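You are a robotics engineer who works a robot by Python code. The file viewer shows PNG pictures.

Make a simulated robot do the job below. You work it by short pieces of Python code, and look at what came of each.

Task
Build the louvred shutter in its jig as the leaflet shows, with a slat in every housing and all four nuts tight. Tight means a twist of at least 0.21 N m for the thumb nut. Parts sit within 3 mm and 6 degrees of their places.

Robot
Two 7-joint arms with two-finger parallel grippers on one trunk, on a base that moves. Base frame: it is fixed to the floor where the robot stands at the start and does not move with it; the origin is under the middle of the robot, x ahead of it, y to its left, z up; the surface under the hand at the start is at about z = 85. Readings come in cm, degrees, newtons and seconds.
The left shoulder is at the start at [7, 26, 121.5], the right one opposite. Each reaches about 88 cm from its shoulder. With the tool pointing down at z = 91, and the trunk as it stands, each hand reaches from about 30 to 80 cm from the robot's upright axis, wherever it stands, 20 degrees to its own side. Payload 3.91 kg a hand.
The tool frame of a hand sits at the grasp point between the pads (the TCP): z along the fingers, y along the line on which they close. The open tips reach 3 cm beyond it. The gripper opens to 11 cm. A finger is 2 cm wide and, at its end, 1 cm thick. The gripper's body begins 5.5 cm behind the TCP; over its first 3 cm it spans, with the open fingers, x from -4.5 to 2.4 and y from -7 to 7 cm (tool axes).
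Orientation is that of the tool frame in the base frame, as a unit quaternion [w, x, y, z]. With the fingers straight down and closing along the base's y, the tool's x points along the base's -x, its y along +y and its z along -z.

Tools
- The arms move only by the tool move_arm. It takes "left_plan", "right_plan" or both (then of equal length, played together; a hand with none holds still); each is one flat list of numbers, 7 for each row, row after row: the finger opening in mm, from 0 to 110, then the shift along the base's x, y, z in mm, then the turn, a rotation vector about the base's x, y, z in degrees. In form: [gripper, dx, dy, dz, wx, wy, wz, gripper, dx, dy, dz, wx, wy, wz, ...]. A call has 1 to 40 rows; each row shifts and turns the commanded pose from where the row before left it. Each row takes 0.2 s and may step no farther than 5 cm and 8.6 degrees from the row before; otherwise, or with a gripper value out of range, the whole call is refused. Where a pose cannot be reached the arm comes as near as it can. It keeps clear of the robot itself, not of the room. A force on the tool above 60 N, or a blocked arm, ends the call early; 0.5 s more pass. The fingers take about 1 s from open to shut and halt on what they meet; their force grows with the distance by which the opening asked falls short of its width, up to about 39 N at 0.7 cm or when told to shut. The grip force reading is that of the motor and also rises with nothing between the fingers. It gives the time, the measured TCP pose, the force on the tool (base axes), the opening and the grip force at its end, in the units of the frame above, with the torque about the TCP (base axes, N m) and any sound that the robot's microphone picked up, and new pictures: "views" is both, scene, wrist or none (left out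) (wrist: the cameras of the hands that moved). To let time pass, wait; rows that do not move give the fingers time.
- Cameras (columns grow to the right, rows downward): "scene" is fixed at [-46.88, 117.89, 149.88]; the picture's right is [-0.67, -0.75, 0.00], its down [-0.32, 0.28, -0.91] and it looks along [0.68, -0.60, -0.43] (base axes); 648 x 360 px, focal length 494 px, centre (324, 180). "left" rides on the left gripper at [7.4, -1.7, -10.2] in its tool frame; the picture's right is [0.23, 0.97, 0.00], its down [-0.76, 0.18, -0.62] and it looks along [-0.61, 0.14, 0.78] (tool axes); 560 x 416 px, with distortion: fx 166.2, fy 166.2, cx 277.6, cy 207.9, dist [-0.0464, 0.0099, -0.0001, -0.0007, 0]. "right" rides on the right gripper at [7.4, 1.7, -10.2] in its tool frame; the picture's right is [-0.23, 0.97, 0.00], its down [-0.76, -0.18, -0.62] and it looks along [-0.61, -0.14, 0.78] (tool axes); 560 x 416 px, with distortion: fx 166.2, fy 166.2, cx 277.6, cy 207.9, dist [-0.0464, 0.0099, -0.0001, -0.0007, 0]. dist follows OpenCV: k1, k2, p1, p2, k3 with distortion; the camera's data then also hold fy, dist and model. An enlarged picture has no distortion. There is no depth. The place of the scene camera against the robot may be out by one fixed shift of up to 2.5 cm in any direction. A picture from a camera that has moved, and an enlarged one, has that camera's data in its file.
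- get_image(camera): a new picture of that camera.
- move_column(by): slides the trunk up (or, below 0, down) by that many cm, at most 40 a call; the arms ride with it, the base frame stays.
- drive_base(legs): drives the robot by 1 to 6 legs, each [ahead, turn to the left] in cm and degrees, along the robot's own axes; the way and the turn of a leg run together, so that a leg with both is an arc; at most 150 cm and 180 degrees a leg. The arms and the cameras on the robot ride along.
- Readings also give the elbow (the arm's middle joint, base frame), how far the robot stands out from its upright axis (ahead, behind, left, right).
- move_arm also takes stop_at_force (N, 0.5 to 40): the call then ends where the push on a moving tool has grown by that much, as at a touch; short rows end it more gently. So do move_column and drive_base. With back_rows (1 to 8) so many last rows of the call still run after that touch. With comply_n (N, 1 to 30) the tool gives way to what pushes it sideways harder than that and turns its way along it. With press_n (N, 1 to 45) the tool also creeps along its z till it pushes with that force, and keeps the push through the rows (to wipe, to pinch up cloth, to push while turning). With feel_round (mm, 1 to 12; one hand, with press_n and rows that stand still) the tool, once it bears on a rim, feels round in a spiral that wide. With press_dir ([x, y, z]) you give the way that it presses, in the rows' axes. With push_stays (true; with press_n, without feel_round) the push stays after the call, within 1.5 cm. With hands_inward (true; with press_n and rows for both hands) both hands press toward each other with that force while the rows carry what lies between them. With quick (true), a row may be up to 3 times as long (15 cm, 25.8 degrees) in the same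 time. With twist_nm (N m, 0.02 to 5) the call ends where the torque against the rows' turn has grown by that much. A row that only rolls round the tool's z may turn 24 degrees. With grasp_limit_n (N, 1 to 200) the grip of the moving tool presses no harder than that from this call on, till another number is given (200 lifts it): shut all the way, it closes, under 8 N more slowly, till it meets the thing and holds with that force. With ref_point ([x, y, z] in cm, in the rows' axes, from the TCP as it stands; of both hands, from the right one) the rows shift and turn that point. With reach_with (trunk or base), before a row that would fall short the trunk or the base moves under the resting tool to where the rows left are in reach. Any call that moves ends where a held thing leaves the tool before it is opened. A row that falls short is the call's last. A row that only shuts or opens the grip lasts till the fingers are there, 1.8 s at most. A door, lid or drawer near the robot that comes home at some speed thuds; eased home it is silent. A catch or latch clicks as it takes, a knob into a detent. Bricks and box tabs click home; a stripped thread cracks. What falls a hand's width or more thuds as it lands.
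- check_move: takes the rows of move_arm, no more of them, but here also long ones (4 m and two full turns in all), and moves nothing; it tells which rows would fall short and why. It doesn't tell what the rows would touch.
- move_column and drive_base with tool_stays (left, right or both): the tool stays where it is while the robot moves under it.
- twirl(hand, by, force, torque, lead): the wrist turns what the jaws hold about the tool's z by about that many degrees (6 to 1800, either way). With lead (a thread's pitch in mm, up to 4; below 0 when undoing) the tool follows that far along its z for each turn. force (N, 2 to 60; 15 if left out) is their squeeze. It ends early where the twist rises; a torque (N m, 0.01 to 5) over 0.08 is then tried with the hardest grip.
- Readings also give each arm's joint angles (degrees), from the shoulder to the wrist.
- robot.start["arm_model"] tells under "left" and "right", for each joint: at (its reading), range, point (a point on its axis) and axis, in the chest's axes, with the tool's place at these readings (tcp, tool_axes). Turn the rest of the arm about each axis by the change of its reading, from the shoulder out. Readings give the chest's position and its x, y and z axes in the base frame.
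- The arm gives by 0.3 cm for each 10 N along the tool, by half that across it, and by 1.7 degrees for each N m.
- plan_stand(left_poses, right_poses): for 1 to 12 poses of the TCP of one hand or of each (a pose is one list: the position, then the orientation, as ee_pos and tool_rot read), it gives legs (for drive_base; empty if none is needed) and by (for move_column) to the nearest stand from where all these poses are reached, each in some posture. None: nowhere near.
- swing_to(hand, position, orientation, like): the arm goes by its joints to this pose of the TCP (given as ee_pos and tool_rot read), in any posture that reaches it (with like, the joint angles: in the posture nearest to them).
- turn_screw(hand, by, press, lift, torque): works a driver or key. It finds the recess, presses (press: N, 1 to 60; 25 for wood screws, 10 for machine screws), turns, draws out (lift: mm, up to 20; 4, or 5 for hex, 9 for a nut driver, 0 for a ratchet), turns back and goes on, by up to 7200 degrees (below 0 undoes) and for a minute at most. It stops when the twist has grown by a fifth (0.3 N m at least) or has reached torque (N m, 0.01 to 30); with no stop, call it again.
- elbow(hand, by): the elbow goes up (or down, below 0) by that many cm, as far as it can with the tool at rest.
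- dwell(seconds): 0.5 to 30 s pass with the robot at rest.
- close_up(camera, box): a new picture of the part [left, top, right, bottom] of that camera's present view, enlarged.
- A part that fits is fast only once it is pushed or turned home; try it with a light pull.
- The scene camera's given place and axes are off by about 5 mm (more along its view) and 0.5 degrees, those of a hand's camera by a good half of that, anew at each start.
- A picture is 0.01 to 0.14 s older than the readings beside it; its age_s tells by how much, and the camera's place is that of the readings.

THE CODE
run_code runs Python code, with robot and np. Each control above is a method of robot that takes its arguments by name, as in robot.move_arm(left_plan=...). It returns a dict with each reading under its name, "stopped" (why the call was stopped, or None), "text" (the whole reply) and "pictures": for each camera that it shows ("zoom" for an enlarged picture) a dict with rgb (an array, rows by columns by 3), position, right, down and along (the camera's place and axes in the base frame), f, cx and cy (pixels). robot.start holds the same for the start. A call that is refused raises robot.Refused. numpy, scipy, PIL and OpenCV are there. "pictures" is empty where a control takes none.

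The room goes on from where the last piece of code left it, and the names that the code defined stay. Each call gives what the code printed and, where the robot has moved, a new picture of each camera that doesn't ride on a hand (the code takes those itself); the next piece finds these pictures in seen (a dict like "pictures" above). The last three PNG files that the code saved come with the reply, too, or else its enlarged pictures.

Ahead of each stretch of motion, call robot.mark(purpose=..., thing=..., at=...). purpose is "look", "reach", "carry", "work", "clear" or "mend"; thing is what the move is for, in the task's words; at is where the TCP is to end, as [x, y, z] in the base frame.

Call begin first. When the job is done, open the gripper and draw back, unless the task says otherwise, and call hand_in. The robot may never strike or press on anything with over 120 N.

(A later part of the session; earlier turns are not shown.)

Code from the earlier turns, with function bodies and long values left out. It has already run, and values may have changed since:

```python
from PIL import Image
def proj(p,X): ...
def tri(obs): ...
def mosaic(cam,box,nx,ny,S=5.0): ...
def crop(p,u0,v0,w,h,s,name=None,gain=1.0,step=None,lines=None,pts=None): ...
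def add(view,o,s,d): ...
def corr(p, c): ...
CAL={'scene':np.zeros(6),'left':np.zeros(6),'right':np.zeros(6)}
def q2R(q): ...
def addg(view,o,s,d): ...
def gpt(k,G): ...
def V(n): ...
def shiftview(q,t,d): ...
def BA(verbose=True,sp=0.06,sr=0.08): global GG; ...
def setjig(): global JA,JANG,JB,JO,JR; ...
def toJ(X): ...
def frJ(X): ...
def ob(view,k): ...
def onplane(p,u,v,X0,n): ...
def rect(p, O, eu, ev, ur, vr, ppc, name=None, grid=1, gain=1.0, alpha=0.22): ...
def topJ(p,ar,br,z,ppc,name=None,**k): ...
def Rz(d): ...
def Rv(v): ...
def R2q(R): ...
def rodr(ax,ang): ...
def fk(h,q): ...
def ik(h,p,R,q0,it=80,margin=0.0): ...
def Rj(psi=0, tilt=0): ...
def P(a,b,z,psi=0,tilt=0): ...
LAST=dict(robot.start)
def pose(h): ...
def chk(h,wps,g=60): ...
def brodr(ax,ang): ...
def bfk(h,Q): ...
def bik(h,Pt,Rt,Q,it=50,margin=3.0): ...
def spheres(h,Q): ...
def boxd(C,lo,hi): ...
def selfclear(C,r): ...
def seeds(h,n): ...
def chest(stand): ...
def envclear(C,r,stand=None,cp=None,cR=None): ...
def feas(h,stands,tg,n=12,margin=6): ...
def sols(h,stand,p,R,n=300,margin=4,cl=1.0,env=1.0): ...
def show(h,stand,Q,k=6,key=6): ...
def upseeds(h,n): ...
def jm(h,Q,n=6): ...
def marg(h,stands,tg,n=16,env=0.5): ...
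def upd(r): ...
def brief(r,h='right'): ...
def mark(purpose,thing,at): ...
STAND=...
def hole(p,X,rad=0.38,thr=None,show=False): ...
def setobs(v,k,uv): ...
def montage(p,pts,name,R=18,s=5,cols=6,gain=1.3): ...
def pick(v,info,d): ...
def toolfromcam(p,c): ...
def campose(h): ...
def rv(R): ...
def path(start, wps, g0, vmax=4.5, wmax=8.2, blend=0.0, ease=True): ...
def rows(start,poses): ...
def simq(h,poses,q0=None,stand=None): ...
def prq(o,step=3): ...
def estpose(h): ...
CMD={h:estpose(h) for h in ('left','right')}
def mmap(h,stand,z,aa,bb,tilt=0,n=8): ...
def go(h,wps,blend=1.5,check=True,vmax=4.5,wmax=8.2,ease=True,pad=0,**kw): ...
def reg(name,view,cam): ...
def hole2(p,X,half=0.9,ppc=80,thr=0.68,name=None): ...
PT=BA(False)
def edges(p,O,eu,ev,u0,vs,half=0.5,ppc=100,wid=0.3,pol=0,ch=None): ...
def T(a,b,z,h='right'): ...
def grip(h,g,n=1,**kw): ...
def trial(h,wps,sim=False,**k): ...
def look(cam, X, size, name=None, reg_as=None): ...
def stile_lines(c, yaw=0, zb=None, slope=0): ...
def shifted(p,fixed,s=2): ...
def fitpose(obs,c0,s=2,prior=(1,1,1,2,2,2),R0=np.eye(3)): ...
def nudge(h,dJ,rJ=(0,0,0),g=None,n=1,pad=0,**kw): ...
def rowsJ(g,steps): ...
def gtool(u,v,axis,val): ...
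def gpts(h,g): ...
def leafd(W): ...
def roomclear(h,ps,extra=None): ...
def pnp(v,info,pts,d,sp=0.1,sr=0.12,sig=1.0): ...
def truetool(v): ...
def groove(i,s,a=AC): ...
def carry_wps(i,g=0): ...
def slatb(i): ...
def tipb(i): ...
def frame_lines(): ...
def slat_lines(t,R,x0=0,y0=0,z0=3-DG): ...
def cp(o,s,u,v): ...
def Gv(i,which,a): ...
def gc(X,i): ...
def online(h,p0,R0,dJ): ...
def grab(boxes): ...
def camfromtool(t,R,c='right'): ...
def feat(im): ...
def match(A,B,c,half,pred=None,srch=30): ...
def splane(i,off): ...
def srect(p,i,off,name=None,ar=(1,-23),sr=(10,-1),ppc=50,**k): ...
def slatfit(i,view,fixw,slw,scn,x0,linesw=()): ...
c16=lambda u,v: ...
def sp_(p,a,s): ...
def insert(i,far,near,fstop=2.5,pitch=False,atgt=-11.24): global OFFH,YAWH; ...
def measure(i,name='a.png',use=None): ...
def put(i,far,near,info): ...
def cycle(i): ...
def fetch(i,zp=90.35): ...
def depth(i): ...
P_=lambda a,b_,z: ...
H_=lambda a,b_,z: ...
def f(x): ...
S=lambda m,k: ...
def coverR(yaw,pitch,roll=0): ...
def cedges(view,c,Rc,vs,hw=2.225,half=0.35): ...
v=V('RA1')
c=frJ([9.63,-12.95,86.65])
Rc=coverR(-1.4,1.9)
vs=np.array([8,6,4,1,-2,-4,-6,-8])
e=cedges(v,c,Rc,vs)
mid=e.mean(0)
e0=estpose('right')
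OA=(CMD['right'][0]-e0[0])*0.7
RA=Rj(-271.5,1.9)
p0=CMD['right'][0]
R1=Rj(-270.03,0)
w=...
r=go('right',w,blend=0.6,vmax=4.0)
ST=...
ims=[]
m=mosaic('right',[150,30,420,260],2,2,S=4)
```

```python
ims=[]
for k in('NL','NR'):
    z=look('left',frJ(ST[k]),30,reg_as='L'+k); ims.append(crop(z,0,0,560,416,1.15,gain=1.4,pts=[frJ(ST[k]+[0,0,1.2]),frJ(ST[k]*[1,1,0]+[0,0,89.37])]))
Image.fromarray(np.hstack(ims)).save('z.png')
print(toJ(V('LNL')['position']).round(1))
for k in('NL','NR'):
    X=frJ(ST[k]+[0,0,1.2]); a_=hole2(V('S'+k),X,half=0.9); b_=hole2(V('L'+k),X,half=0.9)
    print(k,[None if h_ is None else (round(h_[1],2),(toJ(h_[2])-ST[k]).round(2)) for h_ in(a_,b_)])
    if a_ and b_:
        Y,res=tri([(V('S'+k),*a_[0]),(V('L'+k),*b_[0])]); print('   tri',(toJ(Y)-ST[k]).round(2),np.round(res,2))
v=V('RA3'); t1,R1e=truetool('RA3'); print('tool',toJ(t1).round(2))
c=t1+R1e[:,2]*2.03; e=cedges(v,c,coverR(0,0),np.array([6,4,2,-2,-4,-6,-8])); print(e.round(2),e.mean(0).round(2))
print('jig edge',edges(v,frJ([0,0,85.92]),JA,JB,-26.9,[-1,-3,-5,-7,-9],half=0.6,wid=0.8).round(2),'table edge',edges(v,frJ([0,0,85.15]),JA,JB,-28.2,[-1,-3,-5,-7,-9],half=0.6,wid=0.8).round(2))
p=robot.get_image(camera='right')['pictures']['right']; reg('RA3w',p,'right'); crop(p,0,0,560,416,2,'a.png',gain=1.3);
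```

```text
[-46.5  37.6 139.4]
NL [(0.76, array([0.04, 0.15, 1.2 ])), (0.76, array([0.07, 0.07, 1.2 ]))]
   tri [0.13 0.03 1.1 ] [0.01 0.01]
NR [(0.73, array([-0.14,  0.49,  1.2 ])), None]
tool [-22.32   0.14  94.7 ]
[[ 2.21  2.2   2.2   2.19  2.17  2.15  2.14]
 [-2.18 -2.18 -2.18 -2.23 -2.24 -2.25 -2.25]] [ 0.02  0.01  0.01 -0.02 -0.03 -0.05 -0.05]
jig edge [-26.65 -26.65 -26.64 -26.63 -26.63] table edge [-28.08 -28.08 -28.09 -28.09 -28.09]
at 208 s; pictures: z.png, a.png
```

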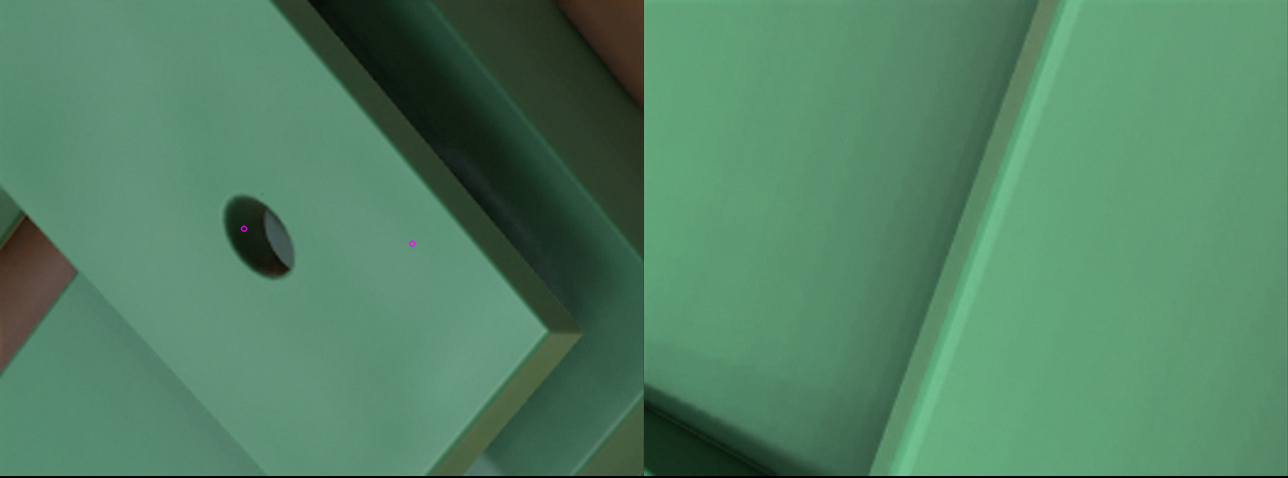

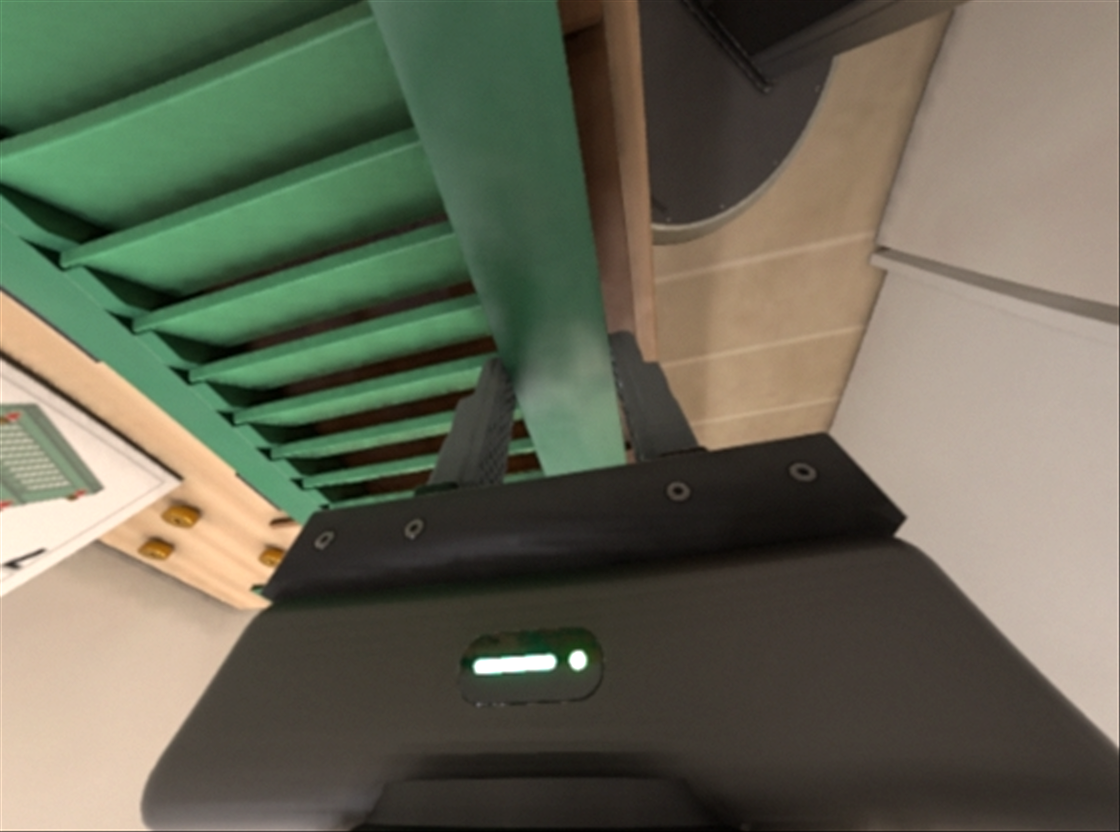

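```python
steps=[((-0.11,-0.06,-0.08),(-0.2,0,0.1)),((0,0,-0.15),(0,0,0)),((0,0,-0.25),(0,0,0)),((0,0,-0.3),(0,0,0))]+[((0,0,-0.42),(0,0,0))]*3+[((0,0,-0.28),(0,0,0))]
r=upd(robot.move_arm(right_plan=rowsJ(0,steps),stop_at_force=3)); brief(r); CMD['right']=estpose('right'); print(toJ(CMD['right'][0]).round(2))
ims=[]
for k in('NL','NR'):
    z=look('scene',frJ(ST[k]-[0,0,1]),54,reg_as='S'+k); ims.append(crop(z,0,0,648,360,1,gain=1.4))
Image.fromarray(np.hstack(ims)).save('z.png')
```

```text
stopped: stopped in row 4 (right hand): the force on the tool changed by as much as was asked; the commanded pose now lies on the row's line, as far along as the tool got | t 209.6 | J [-22.51  -0.06  94.32] F [0.4, -0.9, 0.4] T [-0.07, -0.03, 0.0] w 4.38 gf 39.5 q [71.0, 8.5, -119.9, 121.4, -71.0, -32.8, 157.0]
[-22.53  -0.05  94.38]
at 210 s; pictures: scene, z.png
```

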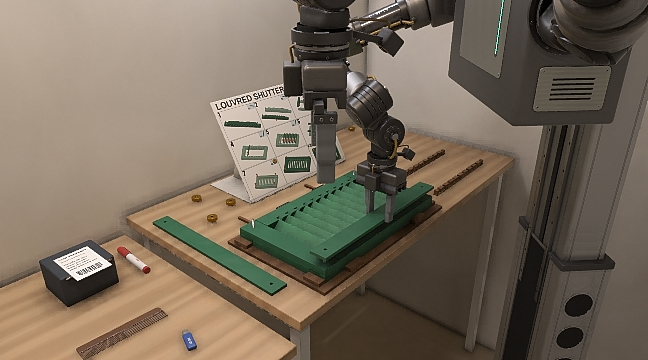

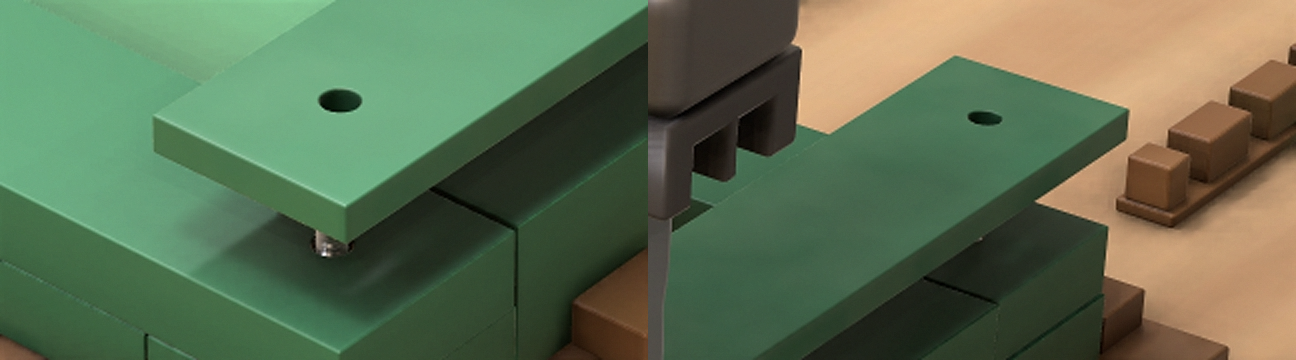

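```python
z=look('left',frJ(ST['NL']),30,reg_as='LNL'); crop(z,0,0,560,416,1.5,'a.png',gain=1.5,pts=[frJ(ST['NL']+[0,0,0.8]),frJ(ST['NL'])])
for k in('NL','NR'):
    X=frJ(ST[k]+[0,0,0.8]); a_=hole2(V('S'+k),X,half=0.9); b_=hole2(V('L'+k),X,half=0.9) if k=='NL' else None
    print(k,[None if h_ is None else (round(h_[1],2),(toJ(h_[2])-ST[k]).round(2)) for h_ in(a_,b_)])
    if a_ and b_:
        Y,res=tri([(V('S'+k),*a_[0]),(V('L'+k),*b_[0])]); print('   tri',(toJ(Y)-ST[k]).round(2),np.round(res,2))
m=mosaic('right',[150,30,420,260],2,2,S=4); reg('RA4',m,'right')
v=V('RA4'); t1,R1e=truetool('RA4'); print('tool',toJ(t1).round(2),(rv(R1e@R1.T)@JR).round(2))
c=frJ([-22.5,0,92.27]); e=cedges(v,c,coverR(0,0),np.array([6,4,2,-2,-4,-6,-8])); print(e.round(2),e.mean(0).round(2))
print('jig edge',edges(v,frJ([0,0,85.92]),JA,JB,-26.9,[-1,-3,-5,-7,-9],half=0.6,wid=0.8).round(2),'table edge',edges(v,frJ([0,0,85.15]),JA,JB,-28.2,[-1,-3,-5,-7,-9],half=0.6,wid=0.8).round(2))
crop(V('SNL'),230,50,220,240,4,'z.png',gain=1.5,pts=[frJ(ST['NL']+[0,0,0.8]),frJ(ST['NL']*[1,1,0]+[0,0,89.37])]);
```

```text
NL [(0.76, array([-0.04, -0.13,  0.8 ])), (0.76, array([-0.1 , -0.09,  0.8 ]))]
   tri [-0.12 -0.06  0.86] [0.02 0.02]
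NR [(0.74, array([-0.05, -0.09,  0.8 ])), None]
tool [-22.53  -0.05  94.38] [ 0.04  0.12 -0.1 ]
[[ 2.2   2.19  2.18  2.19  2.17  2.15  2.14]
 [-2.21 -2.21 -2.21 -2.26 -2.28 -2.28 -2.29]] [-0.   -0.01 -0.02 -0.04 -0.05 -0.07 -0.07]
jig edge [-26.65 -26.65 -26.65 -26.64 -26.64] table edge [-28.08 -28.08 -28.09 -28.09 -28.1 ]
at 210 s; pictures: a.png, z.png
```

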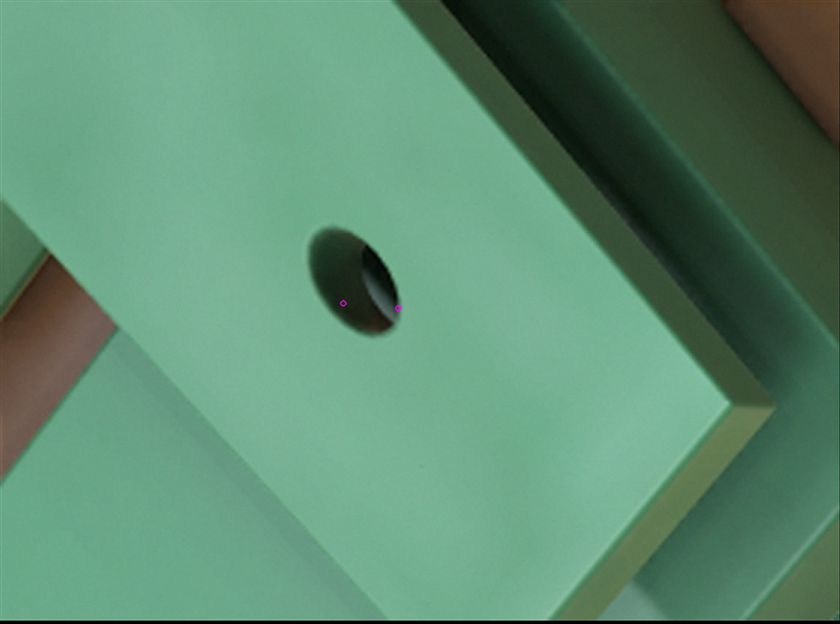

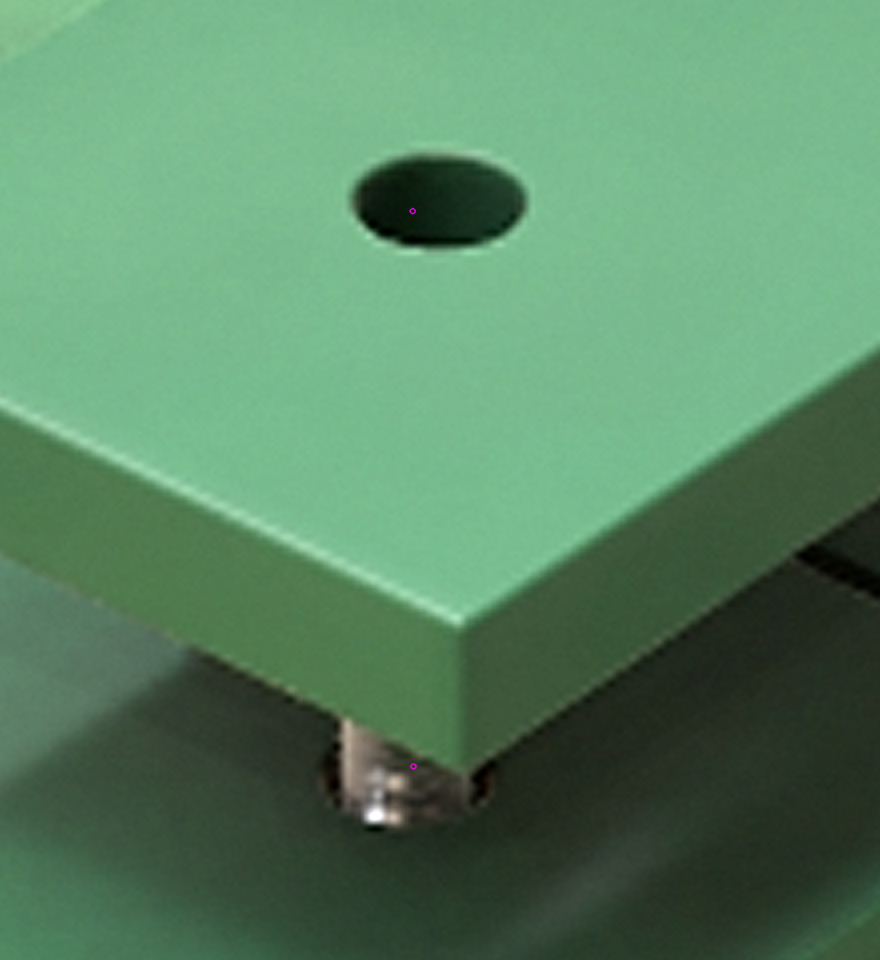

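```python
steps=[((0.025,0.04,0),(0,0,0))]*3+[((0,0,0),(0,0,0))]*3
r=upd(robot.move_arm(right_plan=rowsJ(0,steps),press_n=3)); brief(r); print(r['text'][:300]); CMD['right']=estpose('right'); print(toJ(CMD['right'][0]).round(2))
ims=[]
for k in('NL','NR'):
    z=look('scene',frJ(ST[k]-[0,0,1]),54,reg_as='S'+k); ims.append(crop(z,0,0,648,360,1,gain=1.4))
    X=frJ(ST[k]+[0,0,toJ(CMD['right'][0])[2]-93.58]); a_=hole2(V('S'+k),X,half=0.9); print(k,None if a_ is None else (round(a_[1],2),(toJ(a_[2])-ST[k]).round(2)))
Image.fromarray(np.hstack(ims)).save('z.png')
```

```text
stopped: None | t 211.1 | J [-22.38   0.21  94.13] F [1.1, -0.2, -0.6] T [-0.01, 0.01, -0.01] w 4.38 gf 38.5 q [70.7, 8.7, -119.9, 120.7, -70.7, -33.0, 156.0]
clock: 211.1
left_ee_pos: [-2.62, 79.29, 128.42]
left_tool_rot: [-0.001, -0.442, 0.897, 0.0]
left_contact_force: [0.0, -0.5, 0.1]
left_mean force: [-0.26, 0.07, -0.07]
left_wrist_torque: [0.01, -0.02, 0.03]
left_gripper_width: 10.99
left_finger_force: 0.0
left_joint angles: [124.9, 49.3, -113.0, 118
[-22.42   0.25  94.14]
NL (0.76, array([0.05, 0.04, 0.56]))
NR (0.74, array([-0.03,  0.21,  0.56]))
at 211 s; pictures: scene, z.png
```

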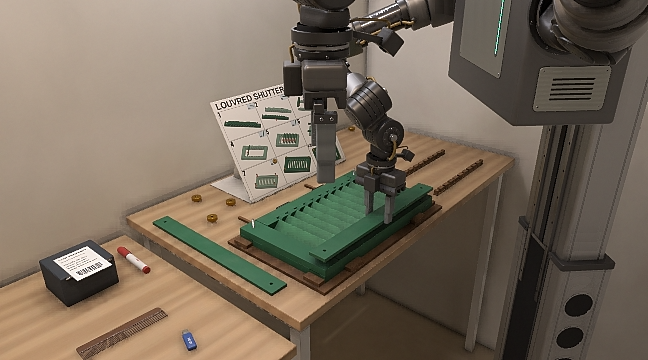

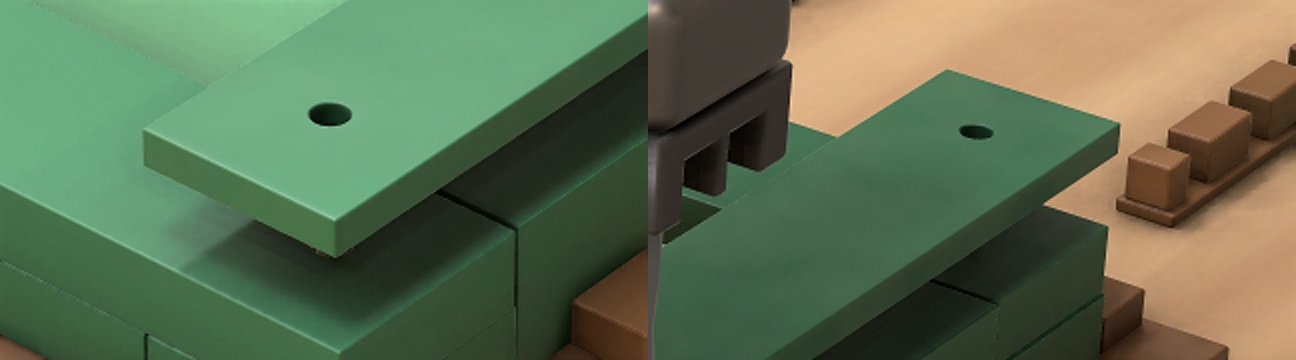

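```python
steps=[((-0.02,-0.04,-0.25),(0,0,0))]+[((0,0,-0.42),(0,0,0))]*3+[((0,0,-0.25),(0,0,0))]
r=upd(robot.move_arm(right_plan=rowsJ(0,steps),stop_at_force=4)); brief(r); CMD['right']=estpose('right'); print(toJ(CMD['right'][0]).round(2))
ims=[]
for k in('NL','NR'):
    z=look('scene',frJ(ST[k]-[0,0,1]),54,reg_as='S'+k); ims.append(crop(z,0,0,648,360,1,gain=1.4))
Image.fromarray(np.hstack(ims)).save('z.png')
```

```text
stopped: None | t 212.5 | J [-22.39  -0.02  92.39] F [-0.8, 1.1, 0.6] T [-0.08, 0.02, -0.08] w 4.38 gf 39.1 q [68.5, 9.3, -120.5, 117.7, -68.9, -34.3, 152.4]
[-22.44   0.01  92.36]
at 213 s; pictures: scene, z.png
```

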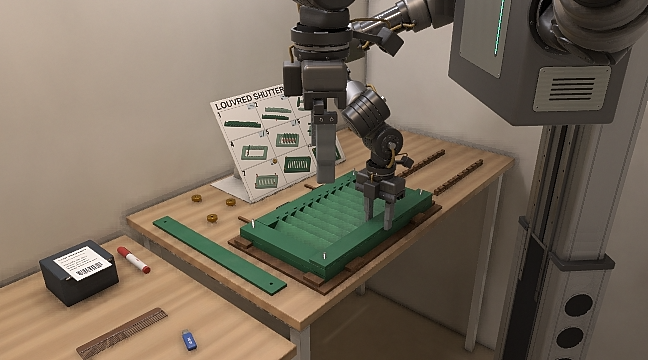

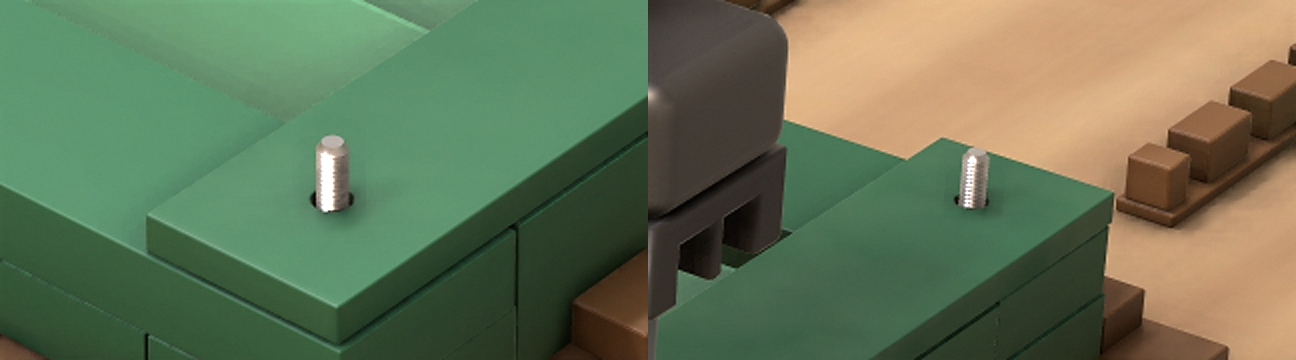

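```python
S2=(-46,-14.5,-33,19.8); S1=(-39.5,-18.5,35,19.8)
print('nut4'); Q=sols('right',S1,frJ([31.9,-60.2,92]),Rj(0)); show('right',S1,Q,k=7,key=1)
print('FR'); Q=sols('right',S1,frJ([0,-20,95.5]),Rj(-45)); show('right',S1,Q,k=6,key=1)
def wallsweep(q,stands):
    C,r=spheres('right',np.array(q,float)[None]); o=[]
    for s in stands:
        cp,cR=chest(s); Jc=toJ(cp+C[0]@cR.T) if False else ((C[0]@cR.T+cp)-JO)@JR; o.append((Jc[:,1]-r+75.3).min())
    return np.round(o,1)
sw=[(-50.4,-12.6,44.7,19.8),(-49,-12.5,20,19.8),(-48,-13,0,19.8),(-47,-14,-15,19.8),S2]
for tgt,psi in [((-22.5,0,99),-270),((-15,-5,102),-270),((-10,-12,104),-260),((-12,-8,106),-240),((-18,-12,98),-270)]:
    ps=path(CMD['right'],[(frJ([-22.5,0,95]),Rj(-270),60),(frJ(tgt),Rj(psi),60)],44); o=simq('right',ps); q=o[-1][0]
    cp,cR=chest(STAND); pl=cR.T@(frJ(tgt)-cp); cp2,cR2=chest(S2)
    print(tgt,q.round(0),'err %.2f'%o[-1][1],'elbow',o[-1][4].round(0),'wall',wallsweep(q,sw),'hand at S2',toJ(cp2+cR2@pl).round(0))
print(robot.start['arm_model']['right'])
```

```text
nut4
   [ 21.  31.  53.  55.  12. -92. -36.] elbowJ [  4. -46. 113.] self 12.6 env 1.1
   [ 32.  34.  50.  42.  55. -83. -77.] elbowJ [  9. -44. 117.] self 12.9 env 1.1
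   [ 19.  35.  59.  51. -34. -90.   4.] elbowJ [  4. -49. 114.] self 13.2 env 1.1
   [  65.   45.  131.   35.   63.    7. -144.] elbowJ [ 15. -47. 129.] self 14.6 env 1.1
   [ 27.  58.   1.  24. -72. -39.  60.] elbowJ [  9. -55. 125.] self 15.6 env 1.1
   [ 43.  66. -68.  35. -63.   7.  92.] elbowJ [ 11. -56. 129.] self 16.1 env 1.1
   [  59.   69. -108.   46.  -46.   21.  113.] elbowJ [ 12. -56. 132.] self 16.3 env 1.1
FR
   [  87.   24. -143.  128.  -44.  -32.  -99.] elbowJ [ 18. -27. 137.] self 10.5 env 13.2
   [  86.   25. -142.  128.  -45.  -32.  -99.] elbowJ [ 18. -27. 137.] self 10.6 env 13.1
   [  85.   27. -138.  127.  -49.  -32. -100.] elbowJ [ 18. -29. 136.] self 10.9 env 13.0
   [  69.   36. -112.  127.  -72.  -34. -101.] elbowJ [ 17. -35. 129.] self 12.1 env 14.0
   [  64.   38. -103.  127.  -79.  -34. -102.] elbowJ [ 16. -37. 126.] self 12.3 env 13.4
   [  62.   38. -101.  127.  -80.  -34. -102.] elbowJ [ 16. -37. 126.] self 12.3 env 13.2
(-22.5, 0, 99) [  77.    7. -117.  129.  -76.  -28.  167.] err 0.00 elbow [  0.  -2. 131.] wall [51.5 39.  28.  16.6  7.2] hand at S2 [-28. -39.  99.]
(-15, -5, 102) [  83.   24. -118.  138.  -73.  -27.  156.] err 0.00 elbow [  7. -10. 135.] wall [48.9 34.4 17.1  6.5 -1.2] hand at S2 [-31. -47. 102.]
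(-10, -12, 104) [ 100.   32. -145.  142.  -48.  -29.  128.] err 0.51 elbow [  9. -16. 144.] wall [47.1 28.  11.2  1.4 -4.9] hand at S2 [-37. -54. 104.]
(-12, -8, 106) [ 105.   20. -145.  142.  -44.  -25.  118.] err 0.51 elbow [  6.  -9. 148.] wall [49.1 35.5 18.2  7.5 -0.4] hand at S2 [-33. -51. 106.]
(-18, -12, 98) [  82.   16. -141.  142.  -57.  -46.  161.] err 0.02 elbow [  4.  -7. 133.] wall [50.  37.1 21.5 10.4  2. ] hand at S2 [-38. -46.  98.]
{'at': [120.18, 6.36, -74.16, 129.13, -83.65, 34.77, -140.96], 'range': [[-66.0, 170.0], [-23.0, 147.0], [-147.0, 147.0], [2.0, 144.0], [-84.0, 84.0], [-115.0, 115.0], [-172.0, 172.0]], 'point': [[6.98, -18.8, 0.01], [6.98, -26.03, 0.0], [16.73, -27.29, 5.68], [39.35, -27.26, 19.82], [27.93, -6.82, 19.48], [31.37, -4.04, 13.11], [31.37, -4.03, 7.61]], 'axis': [[0.0, -1.0, -0.0002], [0.5029, 0.0001, -0.8643], [0.859, -0.1108, 0.4998], [-0.5099, -0.2713, 0.8163], [0.6379, 0.5174, 0.5705], [-0.63, 0.7766, 0.0001], [0.0001, 0.0002, -1.0]], 'slides': [False, False, False, False, False, False, False], 'tcp': [31.37, -4.03, -5.89], 'tool_axes': [[-1.0, -0.0001, -0.0001], [-0.0001, 1.0, 0.0002], [0.0001, 0.0002, -1.0]]}
at 213 s; pictures: none, as the robot has not moved
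```

```python
cp,cR=chest(STAND); cp2,cR2=chest(S2)
for pl,psi in [((45,-4,101),-255),((48,-4,103),-250),((45,0,101),-245),((42,-4,100),-255),((50,-8,103),-255)]:
    X=cp+cR@np.array([pl[0],pl[1],pl[2]-cp[2]])
    w=[(frJ([-22.45,0,94.5]),Rj(-270),60),(X,Rj(psi),60)]
    ps=path(CMD['right'],w,44,blend=0.5); o=simq('right',ps); q=o[-1][0]; C,r_=spheres('right',q[None])
    print(pl,toJ(X).round(0),q.round(0),'err %.2f'%o[-1][1],'self %.1f'%o[-1][2],'wall',wallsweep(q,sw),'hand S2',toJ(cp2+cR2@cR.T@(X-cp)).round(0),'elbow S2',toJ(cp2+cR2@C[0,3]).round(0), trial('right',w,blend=0.5))
print('L NR'); Q=sols('left',S2,frJ([-22.5,-20,95.5]),Rj(0)); show('left',S2,Q,k=5,key=1)
print('L NL'); Q=sols('left',S2,frJ([-22.5,20,95.5]),Rj(0)); show('left',S2,Q,k=5,key=1)
print('L FL'); Q=sols('left',S2,frJ([0,20,95.5]),Rj(0)); show('left',S2,Q,k=5,key=1)
print('L FR'); Q=sols('left',S2,frJ([0,-20,95.5]),Rj(0)); show('left',S2,Q,k=5,key=1)
print('L cB'); Q=sols('left',S2,frJ([4,29.5,88.3]),Rj(0)); show('left',S2,Q,k=7,key=1)
print('L far'); Q=sols('left',S2,frJ([0,0,95]),Rj(-90)); show('left',S2,Q,k=7,key=1)
print('L n3'); Q=sols('left',S2,frJ([28.8,16,88.6]),Rj(0)); show('left',S2,Q,k=7,key=1)
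print(LAST['left_joint angles'], robot.start['arm_model']['left']['range'])
```

```text
(45, -4, 101) [-16.  16. 101.] [  84.    4. -111.   96.  -69.   -8.  121.] err 0.00 self 6.6 wall [52.1 39.7 30.1 18.4  8.4] hand S2 [-10. -42. 101.] elbow S2 [-23. -60. 136.] 6 rows: every row is in reach
(48, -4, 103) [-13.  18. 103.] [  87.    4. -111.   91.  -69.   -3.  112.] err 0.00 self 6.6 wall [52.2 39.7 30.2 18.5  8.4] hand S2 [ -8. -44. 103.] elbow S2 [-22. -60. 138.] 7 rows: every row is in reach
(45, 0, 101) [-18.  19. 101.] [  84.   -2. -111.   90.  -69.   -6.  112.] err 0.00 self 5.5 wall [52.9 40.8 32.6 22.4 11.9] hand S2 [ -8. -39. 101.] elbow S2 [-21. -57. 136.] 7 rows: every row is in reach
(42, -4, 100) [-18.  14. 100.] [  82.    4. -111.  101.  -70.  -11.  126.] err 0.00 self 6.6 wall [52.1 39.7 30.2 18.5  8.6] hand S2 [-13. -41. 100.] elbow S2 [-23. -60. 135.] 5 rows: every row is in reach
(50, -8, 103) [ -9.  17. 103.] [  87.    9. -111.   91.  -68.   -3.  112.] err 0.00 self 7.6 wall [51.4 38.7 26.8 15.2  5.6] hand S2 [ -8. -48. 103.] elbow S2 [-24. -63. 138.] 7 rows: every row is in reach
L NR
   [  85.  -17. -143.  129.  -48.  -34. -102.] elbowJ [ -3. -26. 135.] self 2.8 env 18.5
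   [  85.  -17. -143.  129.  -48.  -34. -102.] elbowJ [ -3. -26. 136.] self 2.9 env 18.5
   [  82.  -13. -139.  129.  -55.  -34. -102.] elbowJ [ -2. -25. 134.] self 3.5 env 18.5
   [  78.   -9. -133.  128.  -63.  -34. -103.] elbowJ [ -1. -23. 131.] self 4.1 env 18.5
   [  68.   -2. -121.  128.  -80.  -35. -104.] elbowJ [  1. -19. 126.] self 5.2 env 18.5
L NL
   [ -37.  -16.   47.  138.   58. -110.  -70.] elbowJ [-48.   8. 110.] self 1.7 env 15.8
   [  25.   82. -143.  137.   43.  -47.   96.] elbowJ [ -5.  34. 134.] self 17.2 env 18.5
   [-27.  85. -84. 137.  32. -48.  98.] elbowJ [ -8.  36. 135.] self 17.2 env 18.5
   [140.  96. 110. 137.  30. -48.  98.] elbowJ [ -8.  37. 136.] self 17.2 env 18.5
   [112.  98. 143. 137.  23. -48.  99.] elbowJ [-10.  38. 136.] self 17.2 env 18.5
L FL
   [ 68.  19. 120. 116.  79. -29. 165.] elbowJ [  9.  -1. 127.] self 10.6 env 18.5
   [-42.  61.  24. 116. -80. -29. 130.] elbowJ [-16.  37. 126.] self 16.1 env 18.5
   [158.  86. 143. 118. -33. -20. 140.] elbowJ [ -3.  34. 141.] self 17.4 env 18.5
   [  75.   93. -128.  118.  -40.  -21.  138.] elbowJ [ -5.  35. 139.] self 17.4 env 18.5
   [-62. 111. -19. 119.  -8. -19. 146.] elbowJ [  4.  27. 145.] self 16.7 env 18.5
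L FR
   [  92.   17. -143.  111.  -39.  -14. -151.] elbowJ [ 10.  -9. 140.] self 9.3 env 18.5
   [  91.   19. -140.  111.  -42.  -15. -152.] elbowJ [ 10.  -8. 139.] self 9.5 env 18.5
   [  75.   29. -111.  109.  -66.  -21. -160.] elbowJ [ 10.  -1. 132.] self 11.0 env 18.5
   [  66.   31.  -96.  107.  -78.  -25. -162.] elbowJ [  9.   1. 127.] self 11.2 env 18.5
   [  65.   31.  -94.  107.  -80.  -26. -163.] elbowJ [  9.   1. 127.] self 11.2 env 18.5
L cB
   [   4.    8.   77.   92.  -10. -101.  -35.] elbowJ [-19.   9. 104.] self 8.5 env 6.3
   [  -2.   11.   61.   91.   34. -102.  -62.] elbowJ [-20.  12. 105.] self 9.0 env 6.6
   [  -5.   20.   44.   83.   80. -108.  -91.] elbowJ [-19.  17. 106.] self 10.5 env 8.5
   [-45.  73.   3.  90. -46. -12. 110.] elbowJ [-11.  37. 131.] self 16.9 env 11.3
   [  60.   86. -131.   92.  -19.   -4.  127.] elbowJ [ -3.  33. 137.] self 17.3 env 11.3
   [166.  94. 130.  92. -26.  -5. 123.] elbowJ [ -5.  35. 136.] self 17.3 env 11.3
   [155.  95. 143.  92. -28.  -6. 122.] elbowJ [ -5.  35. 136.] self 17.3 env 11.3
L far
   [ 68. -19. 112. 123.  77. -33. 109.] elbowJ [ -3. -23. 126.] self 3.6 env 18.0
   [ 84.  -8. 138. 124.  50. -30. 105.] elbowJ [  4. -19. 135.] self 5.8 env 18.0
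   [ 87.  -4. 143. 124.  44. -29. 104.] elbowJ [  5. -18. 137.] self 6.4 env 18.0
   [  87.   53. -143.  124.  -41.  -29.   91.] elbowJ [ 10.  15. 138.] self 14.8 env 18.0
   [ 37.  62. -68. 123. -80. -33.  87.] elbowJ [  3.  23. 126.] self 15.6 env 18.0
   [ 38.  62. -69. 123. -79. -33.  87.] elbowJ [  3.  23. 126.] self 15.6 env 18.0
   [ 50.  63. -86. 124. -71. -32.  87.] elbowJ [  5.  22. 129.] self 15.7 env 18.0
L n3
   [ 32.  25.  38.  45.  24. -83. -35.] elbowJ [  0.   7. 114.] self 11.2 env 1.4
   [ 28.  27.  39.  48.  -6. -85.  -8.] elbowJ [ -1.  10. 113.] self 11.6 env 4.0
   [  67.   36.  143.   31.   52.   20. -140.] elbowJ [  9.   9. 127.] self 13.1 env 4.0
   [ 32.  39.  23.  30. -52. -69.  41.] elbowJ [  2.  15. 119.] self 13.5 env 4.0
   [ 49.  44. -24.   6. -60. -34.  59.] elbowJ [  7.  12. 125.] self 13.7 env 4.0
   [ 57.  46. -90.  19. -60.  14. 100.] elbowJ [  8.  12. 126.] self 13.5 env 2.9
   [  65.   51. -121.   38.  -42.   25.  126.] elbowJ [  8.  14. 129.] self 14.3 env 2.4
[124.9, 49.3, -113.0, 118.0, -83.5, 21.5, 155.4] [[-66.0, 170.0], [-23.0, 147.0], [-147.0, 147.0], [2.0, 144.0], [-84.0, 84.0], [-115.0, 115.0], [-172.0, 172.0]]
at 213 s; pictures: scene
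```

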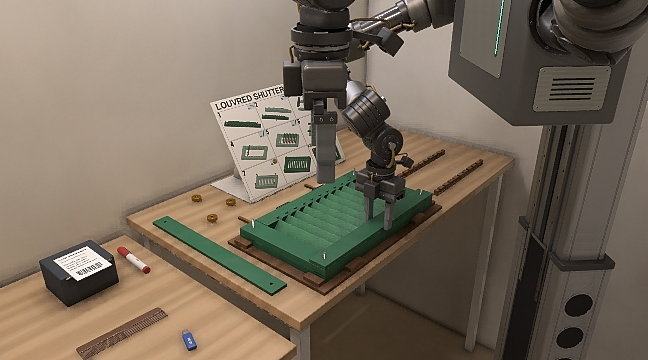

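```python
def arc(s,d,t):
    a,b,th,dz=s; k=np.sinc(t/360); m=np.radians(th+t/2); return (a+d*k*np.cos(m),b+d*k*np.sin(m),th+t,dz)
tgL=[(4,29.5,88.3,0,0),(0,0,95,90,0),(16.1,20.3,88.6,45,0),(19.45,11.3,88.6,45,0),(28.8,16,88.6,0,0),(0,20,95.5,45,0),(-22.5,20,95.5,45,0),(0,-20,95.5,45,0),(-22.5,-20,95.5,45,0)]
cands=[arc(STAND,d,t) for d in(0,2,4) for t in(-75,-80,-85,-90)]+[arc(arc(STAND,0,t),d,0) for d in(3,6) for t in(-75,-80,-85,-90)]
M=marg('left',cands,tgL,n=16)
for s,m1 in zip(cands,M):
    cp_,cR_=chest(s); sh=cp_+cR_@np.array([7,26,0]); D=lambda a,b,z: np.linalg.norm(frJ([a,b,z+19])-sh)
    print(np.round(s[:3],1),m1.round(0).astype(int),'n3 dist %.1f'%D(28.8,16,88.6),'NL %.1f'%D(-22.5,20,95.5),'NR %.1f'%D(-22.5,-20,95.5),(cR_.T@(frJ([-22.5,-20,95])-cp_))[:2].round(0),'wall',wallsweep([84,-2,-111,90,-69,-6,112],[s]),wallsweep([82,4,-111,101,-70,-11,126],[s]))
print(STAND)
```

```text
[-50.4 -12.6 -30.3] [50 25 37 35 -1 32  6 26 20] n3 dist 69.5 NL 31.3 NR 38.5 [28.  8.] wall [15.] [11.5]
[-50.4 -12.6 -35.3] [57 26 41 37  7 31  7 24 18] n3 dist 68.4 NL 31.7 NR 37.0 [27. 10.] wall [12.7] [9.5]
[-50.4 -12.6 -40.3] [56 23 43 39 19 30  6 24 15] n3 dist 67.5 NL 32.4 NR 35.5 [26. 12.] wall [10.8] [7.8]
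[-50.4 -12.6 -45.3] [48 21 51 42 28 29 10 26 12] n3 dist 66.9 NL 33.3 NR 34.1 [25. 15.] wall [9.3] [6.5]
[-48.5 -12.4 -30.3] [51 26 37 32 10 29  5 25 18] n3 dist 67.8 NL 30.7 NR 38.3 [26.  7.] wall [15.2] [11.7]
[-48.5 -12.5 -35.3] [53 23 40 33 24 28  6 24 18] n3 dist 66.8 NL 31.3 NR 36.8 [26.  9.] wall [12.9] [9.6]
[-48.5 -12.5 -40.3] [46 21 44 40 27 27  8 26 15] n3 dist 66.0 NL 32.1 NR 35.3 [25. 11.] wall [10.9] [7.9]
[-48.6 -12.6 -45.3] [47 19 50 43 37 27 10 24 11] n3 dist 65.4 NL 33.1 NR 33.9 [24. 13.] wall [9.3] [6.5]
[-46.7 -12.1 -30.3] [51 23 39 32 24 26  4 25 15] n3 dist 66.2 NL 30.3 NR 38.2 [25.  5.] wall [15.4] [12.]
[-46.7 -12.3 -35.3] [50 20 37 34 32 25  5 26 16] n3 dist 65.2 NL 30.9 NR 36.7 [24.  8.] wall [13.] [9.8]
[-46.7 -12.5 -40.3] [50 18 48 39 38 24  7 25 14] n3 dist 64.4 NL 31.9 NR 35.2 [23. 10.] wall [11.] [7.9]
[-46.8 -12.6 -45.3] [46 16 49 36 39 25  9 24  6] n3 dist 63.9 NL 33.0 NR 33.8 [22. 12.] wall [9.3] [6.5]
[-47.8 -14.1 -30.3] [53 25 34 35 15 29  6 25 18] n3 dist 67.5 NL 31.4 NR 37.0 [25.  8.] wall [13.4] [10.]
[-47.9 -14.3 -35.3] [55 22 43 37 24 28  8 25 15] n3 dist 66.6 NL 32.1 NR 35.5 [24. 10.] wall [11.] [7.7]
[-48.1 -14.5 -40.3] [40 19 46 41 30 28 10 25 12] n3 dist 66.0 NL 33.1 NR 34.0 [23. 12.] wall [8.9] [5.9]
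[-48.3 -14.7 -45.3] [44 18 50 44 29 29 12 24  9] n3 dist 65.7 NL 34.4 NR 32.6 [22. 15.] wall [7.2] [4.4]
[-45.2 -15.6 -30.3] [53 20 41 31 32 26  7 24 12] n3 dist 65.6 NL 31.7 NR 35.6 [22.  8.] wall [11.9] [8.5]
[-45.5 -16.1 -35.3] [53 18 45 39 37 26  9 24 12] n3 dist 65.0 NL 32.8 NR 34.1 [21. 10.] wall [9.3] [6.]
[-45.8 -16.5 -40.3] [55 16 52 38 41 27 12 25  8] n3 dist 64.6 NL 34.2 NR 32.7 [20. 12.] wall [7.] [3.9]
[-46.2 -16.9 -45.3] [49 15 60 41 38 28 12 22  5] n3 dist 64.6 NL 35.7 NR 31.4 [19. 15.] wall [5.] [2.2]
(-50.36931854579776, -12.60472093608295, 44.65831691171035, 19.799999999999997)
at 213 s; pictures: none, as the robot has not moved
```

```python
X=cp+cR@np.array([47,0,102-cp[2]])
mark('clear','cover strip',X)
r=grip('right',56)
CMD['right']=estpose('right')
w=[(frJ([-22.45,0,95.0]),Rj(-270),56,2.5),(X,Rj(-250),56)]
r=go('right',w,blend=0.5)
S2=arc(STAND,2,-85); sw=[arc(STAND,2*k,-85*k) for k in(0,.25,.5,.75,1)]
print('elbow',toJ(LAST['right_elbow']).round(1) if 'right_elbow' in LAST else [k for k in LAST]); print(wallsweep(LAST['right_joint angles'],sw))
# what each arm sweeps through during the turn
for h_ in('left','right'):
    C,r_=spheres(h_,np.array(LAST[h_+'_joint angles'],float)[None])
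    for s in sw:
        c_,R_=chest(s); W_=C[0]@R_.T+c_; Jc=(W_-JO)@JR; p_=toJ(c_+R_@cR.T@(pose(h_)[0]-cp))
        print(h_,round(s[2]),'hand',p_.round(0),'elbow',Jc[3].round(0),'env %.1f'%envclear(C,r_,s)[0])
z=look('scene',frJ([-15,0,90]),210); crop(z,0,0,648,360,2,'z.png',gain=1.3);
```

```text
stopped: None | t 213.3 | J [-22.41   0.11  92.21] F [-0.1, 0.4, -0.2] T [0.01, -0.01, 0.04] w 5.6 gf 0.0 q [68.4, 9.2, -120.5, 117.7, -69.0, -34.4, 152.5]
stopped: None | t 215.4 | J [-16.93  20.2  102.14] F [0.6, -0.4, -0.5] T [0.02, -0.01, 0.03] w 5.6 gf 0.1 q [84.8, -1.7, -111.1, 87.0, -68.8, -4.3, 113.5]
right joints allow a turn about the tool's z of: [60.0, -300.0]
elbow [ -3.3   3.3 137.5]
[52.8 42.4 34.  21.2 10.7]
left 45 hand [-43.  44. 128.] elbow [-66.  46. 156.] env 53.5
left 23 hand [-22.  38. 128.] elbow [-44.  48. 156.] env 51.0
left 2 hand [ -5.  24. 128.] elbow [-22.  42. 156.] env 38.4
left -19 hand [  5.   6. 128.] elbow [ -4.  28. 156.] env 27.8
left -40 hand [  9. -15. 128.] elbow [  8.   8. 156.] env 22.7
right 45 hand [-17.  20. 102.] elbow [ -3.   3. 137.] env 24.4
right 23 hand [ -7.   6. 102.] elbow [ -0. -15. 137.] env 24.4
right 2 hand [ -3. -11. 102.] elbow [ -4. -33. 137.] env 24.4
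right -19 hand [ -5. -28. 102.] elbow [-14. -48. 137.] env 21.2
right -40 hand [-13. -43. 102.] elbow [-29. -58. 137.] env 10.7
at 215 s; pictures: scene, z.png
```

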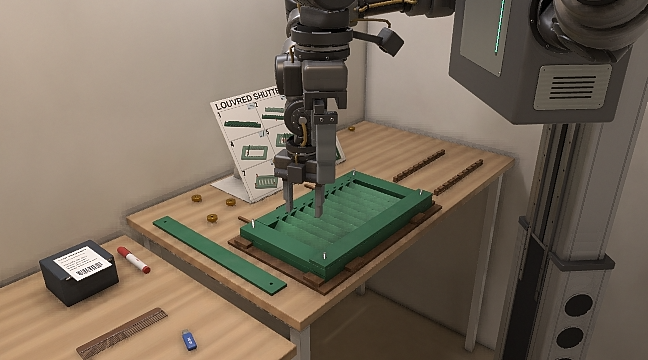

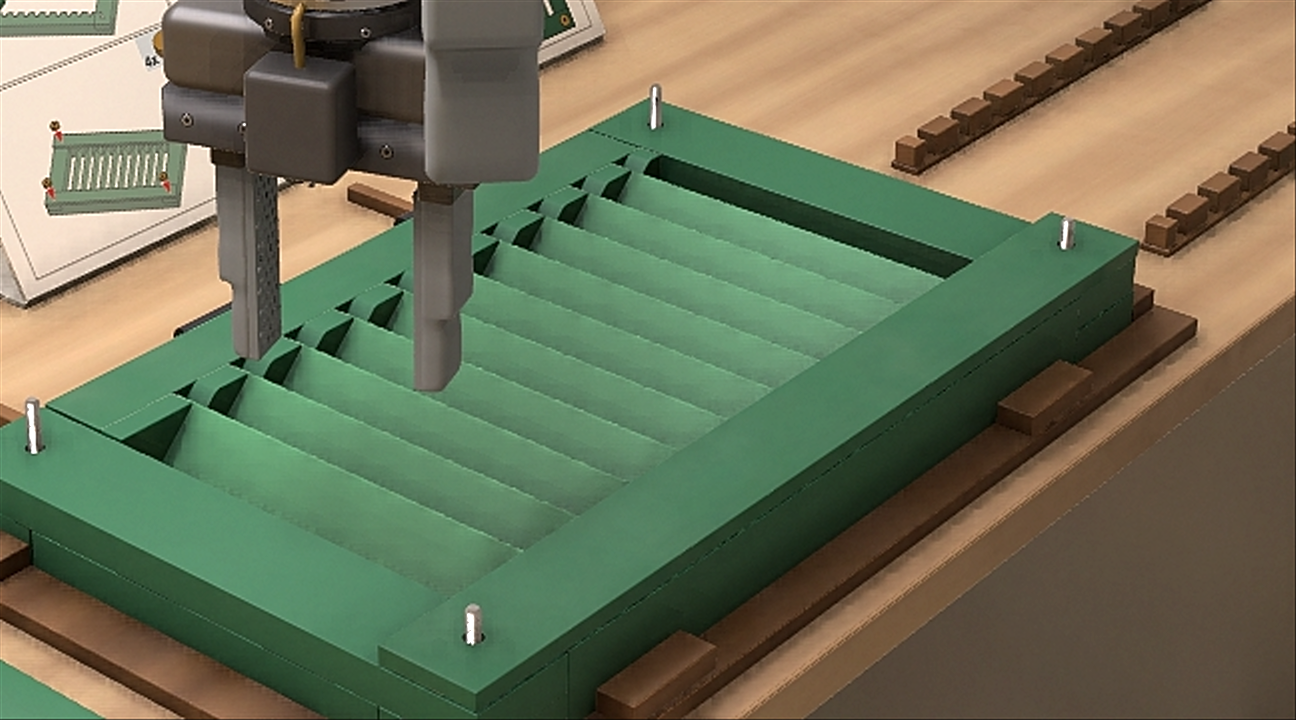

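```python
for k in('cBhn','cBhf','nut1','nut2','nut3'):
    X=np.array(PT[k]); obs=[]; out=[]
    for cam,sz in(('scene',54),('left',30),('right',40)):
        base=robot.get_image(camera=cam)['pictures'][cam]; uv,zz=proj(corr(base,CAL[cam]),X)
        if zz<0 or not(5<uv[0]<base['rgb'].shape[1]-5 and 5<uv[1]<base['rgb'].shape[0]-5): out.append(None); continue
        n_=cam[0].upper()+'2'+k; look(cam,X,sz,reg_as=n_); h_=hole2(V(n_),X,half=0.8,thr=0.7)
        out.append(None if h_ is None else (round(h_[1],2),toJ(h_[2]).round(2).tolist()))
        if h_: obs.append((V(n_),*h_[0]))
    print(k,toJ(X).round(2),out)
    if len(obs)>1: Y,res=tri(obs); print('    tri',toJ(Y).round(2),np.round(res,2))
ims=[]
for n_ in('S2nut1','S2nut2'):
    ims.append(crop(V(n_),162,60,324,240,2,gain=1.4))
Image.fromarray(np.hstack(ims)).save('z.png')
p=robot.get_image(camera='right')['pictures']['right']; crop(p,0,0,560,416,2,'a.png',gain=1.3);
```

```text
cBhn [-15.96  29.78  85.9 ] [(0.76, [-15.96, 29.78, 85.9]), (0.77, [-16.08, 29.73, 85.9]), (0.77, [-16.03, 29.76, 85.9])]
    tri [-16.02  29.76  85.89] [0.06 0.05 0.01]
cBhf [23.96 29.3  85.89] [(0.75, [23.95, 29.3, 85.89]), (0.75, [23.8, 29.29, 85.89]), (0.75, [23.83, 29.27, 85.89])]
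    tri [23.9  29.3  85.86] [0.05 0.04 0.01]
nut1 [16.04 20.29 86.5 ] [(0.61, [16.02, 20.31, 86.5]), (0.62, [15.91, 20.29, 86.5]), (0.53, [15.86, 20.25, 86.5])]
    tri [16.01 20.28 86.44] [0.06 0.02 0.04]
nut2 [19.38 11.27 86.51] [(0.6, [19.36, 11.29, 86.51]), (0.46, [19.34, 11.35, 86.51]), None]
    tri [19.2  11.41 86.61] [0.01 0.01]
nut3 [28.68 15.98 86.5 ] [(0.6, [28.66, 15.99, 86.5]), (0.62, [28.57, 15.97, 86.5]), None]
    tri [28.68 15.95 86.46] [0.03 0.03]
at 215 s; pictures: z.png, a.png
```

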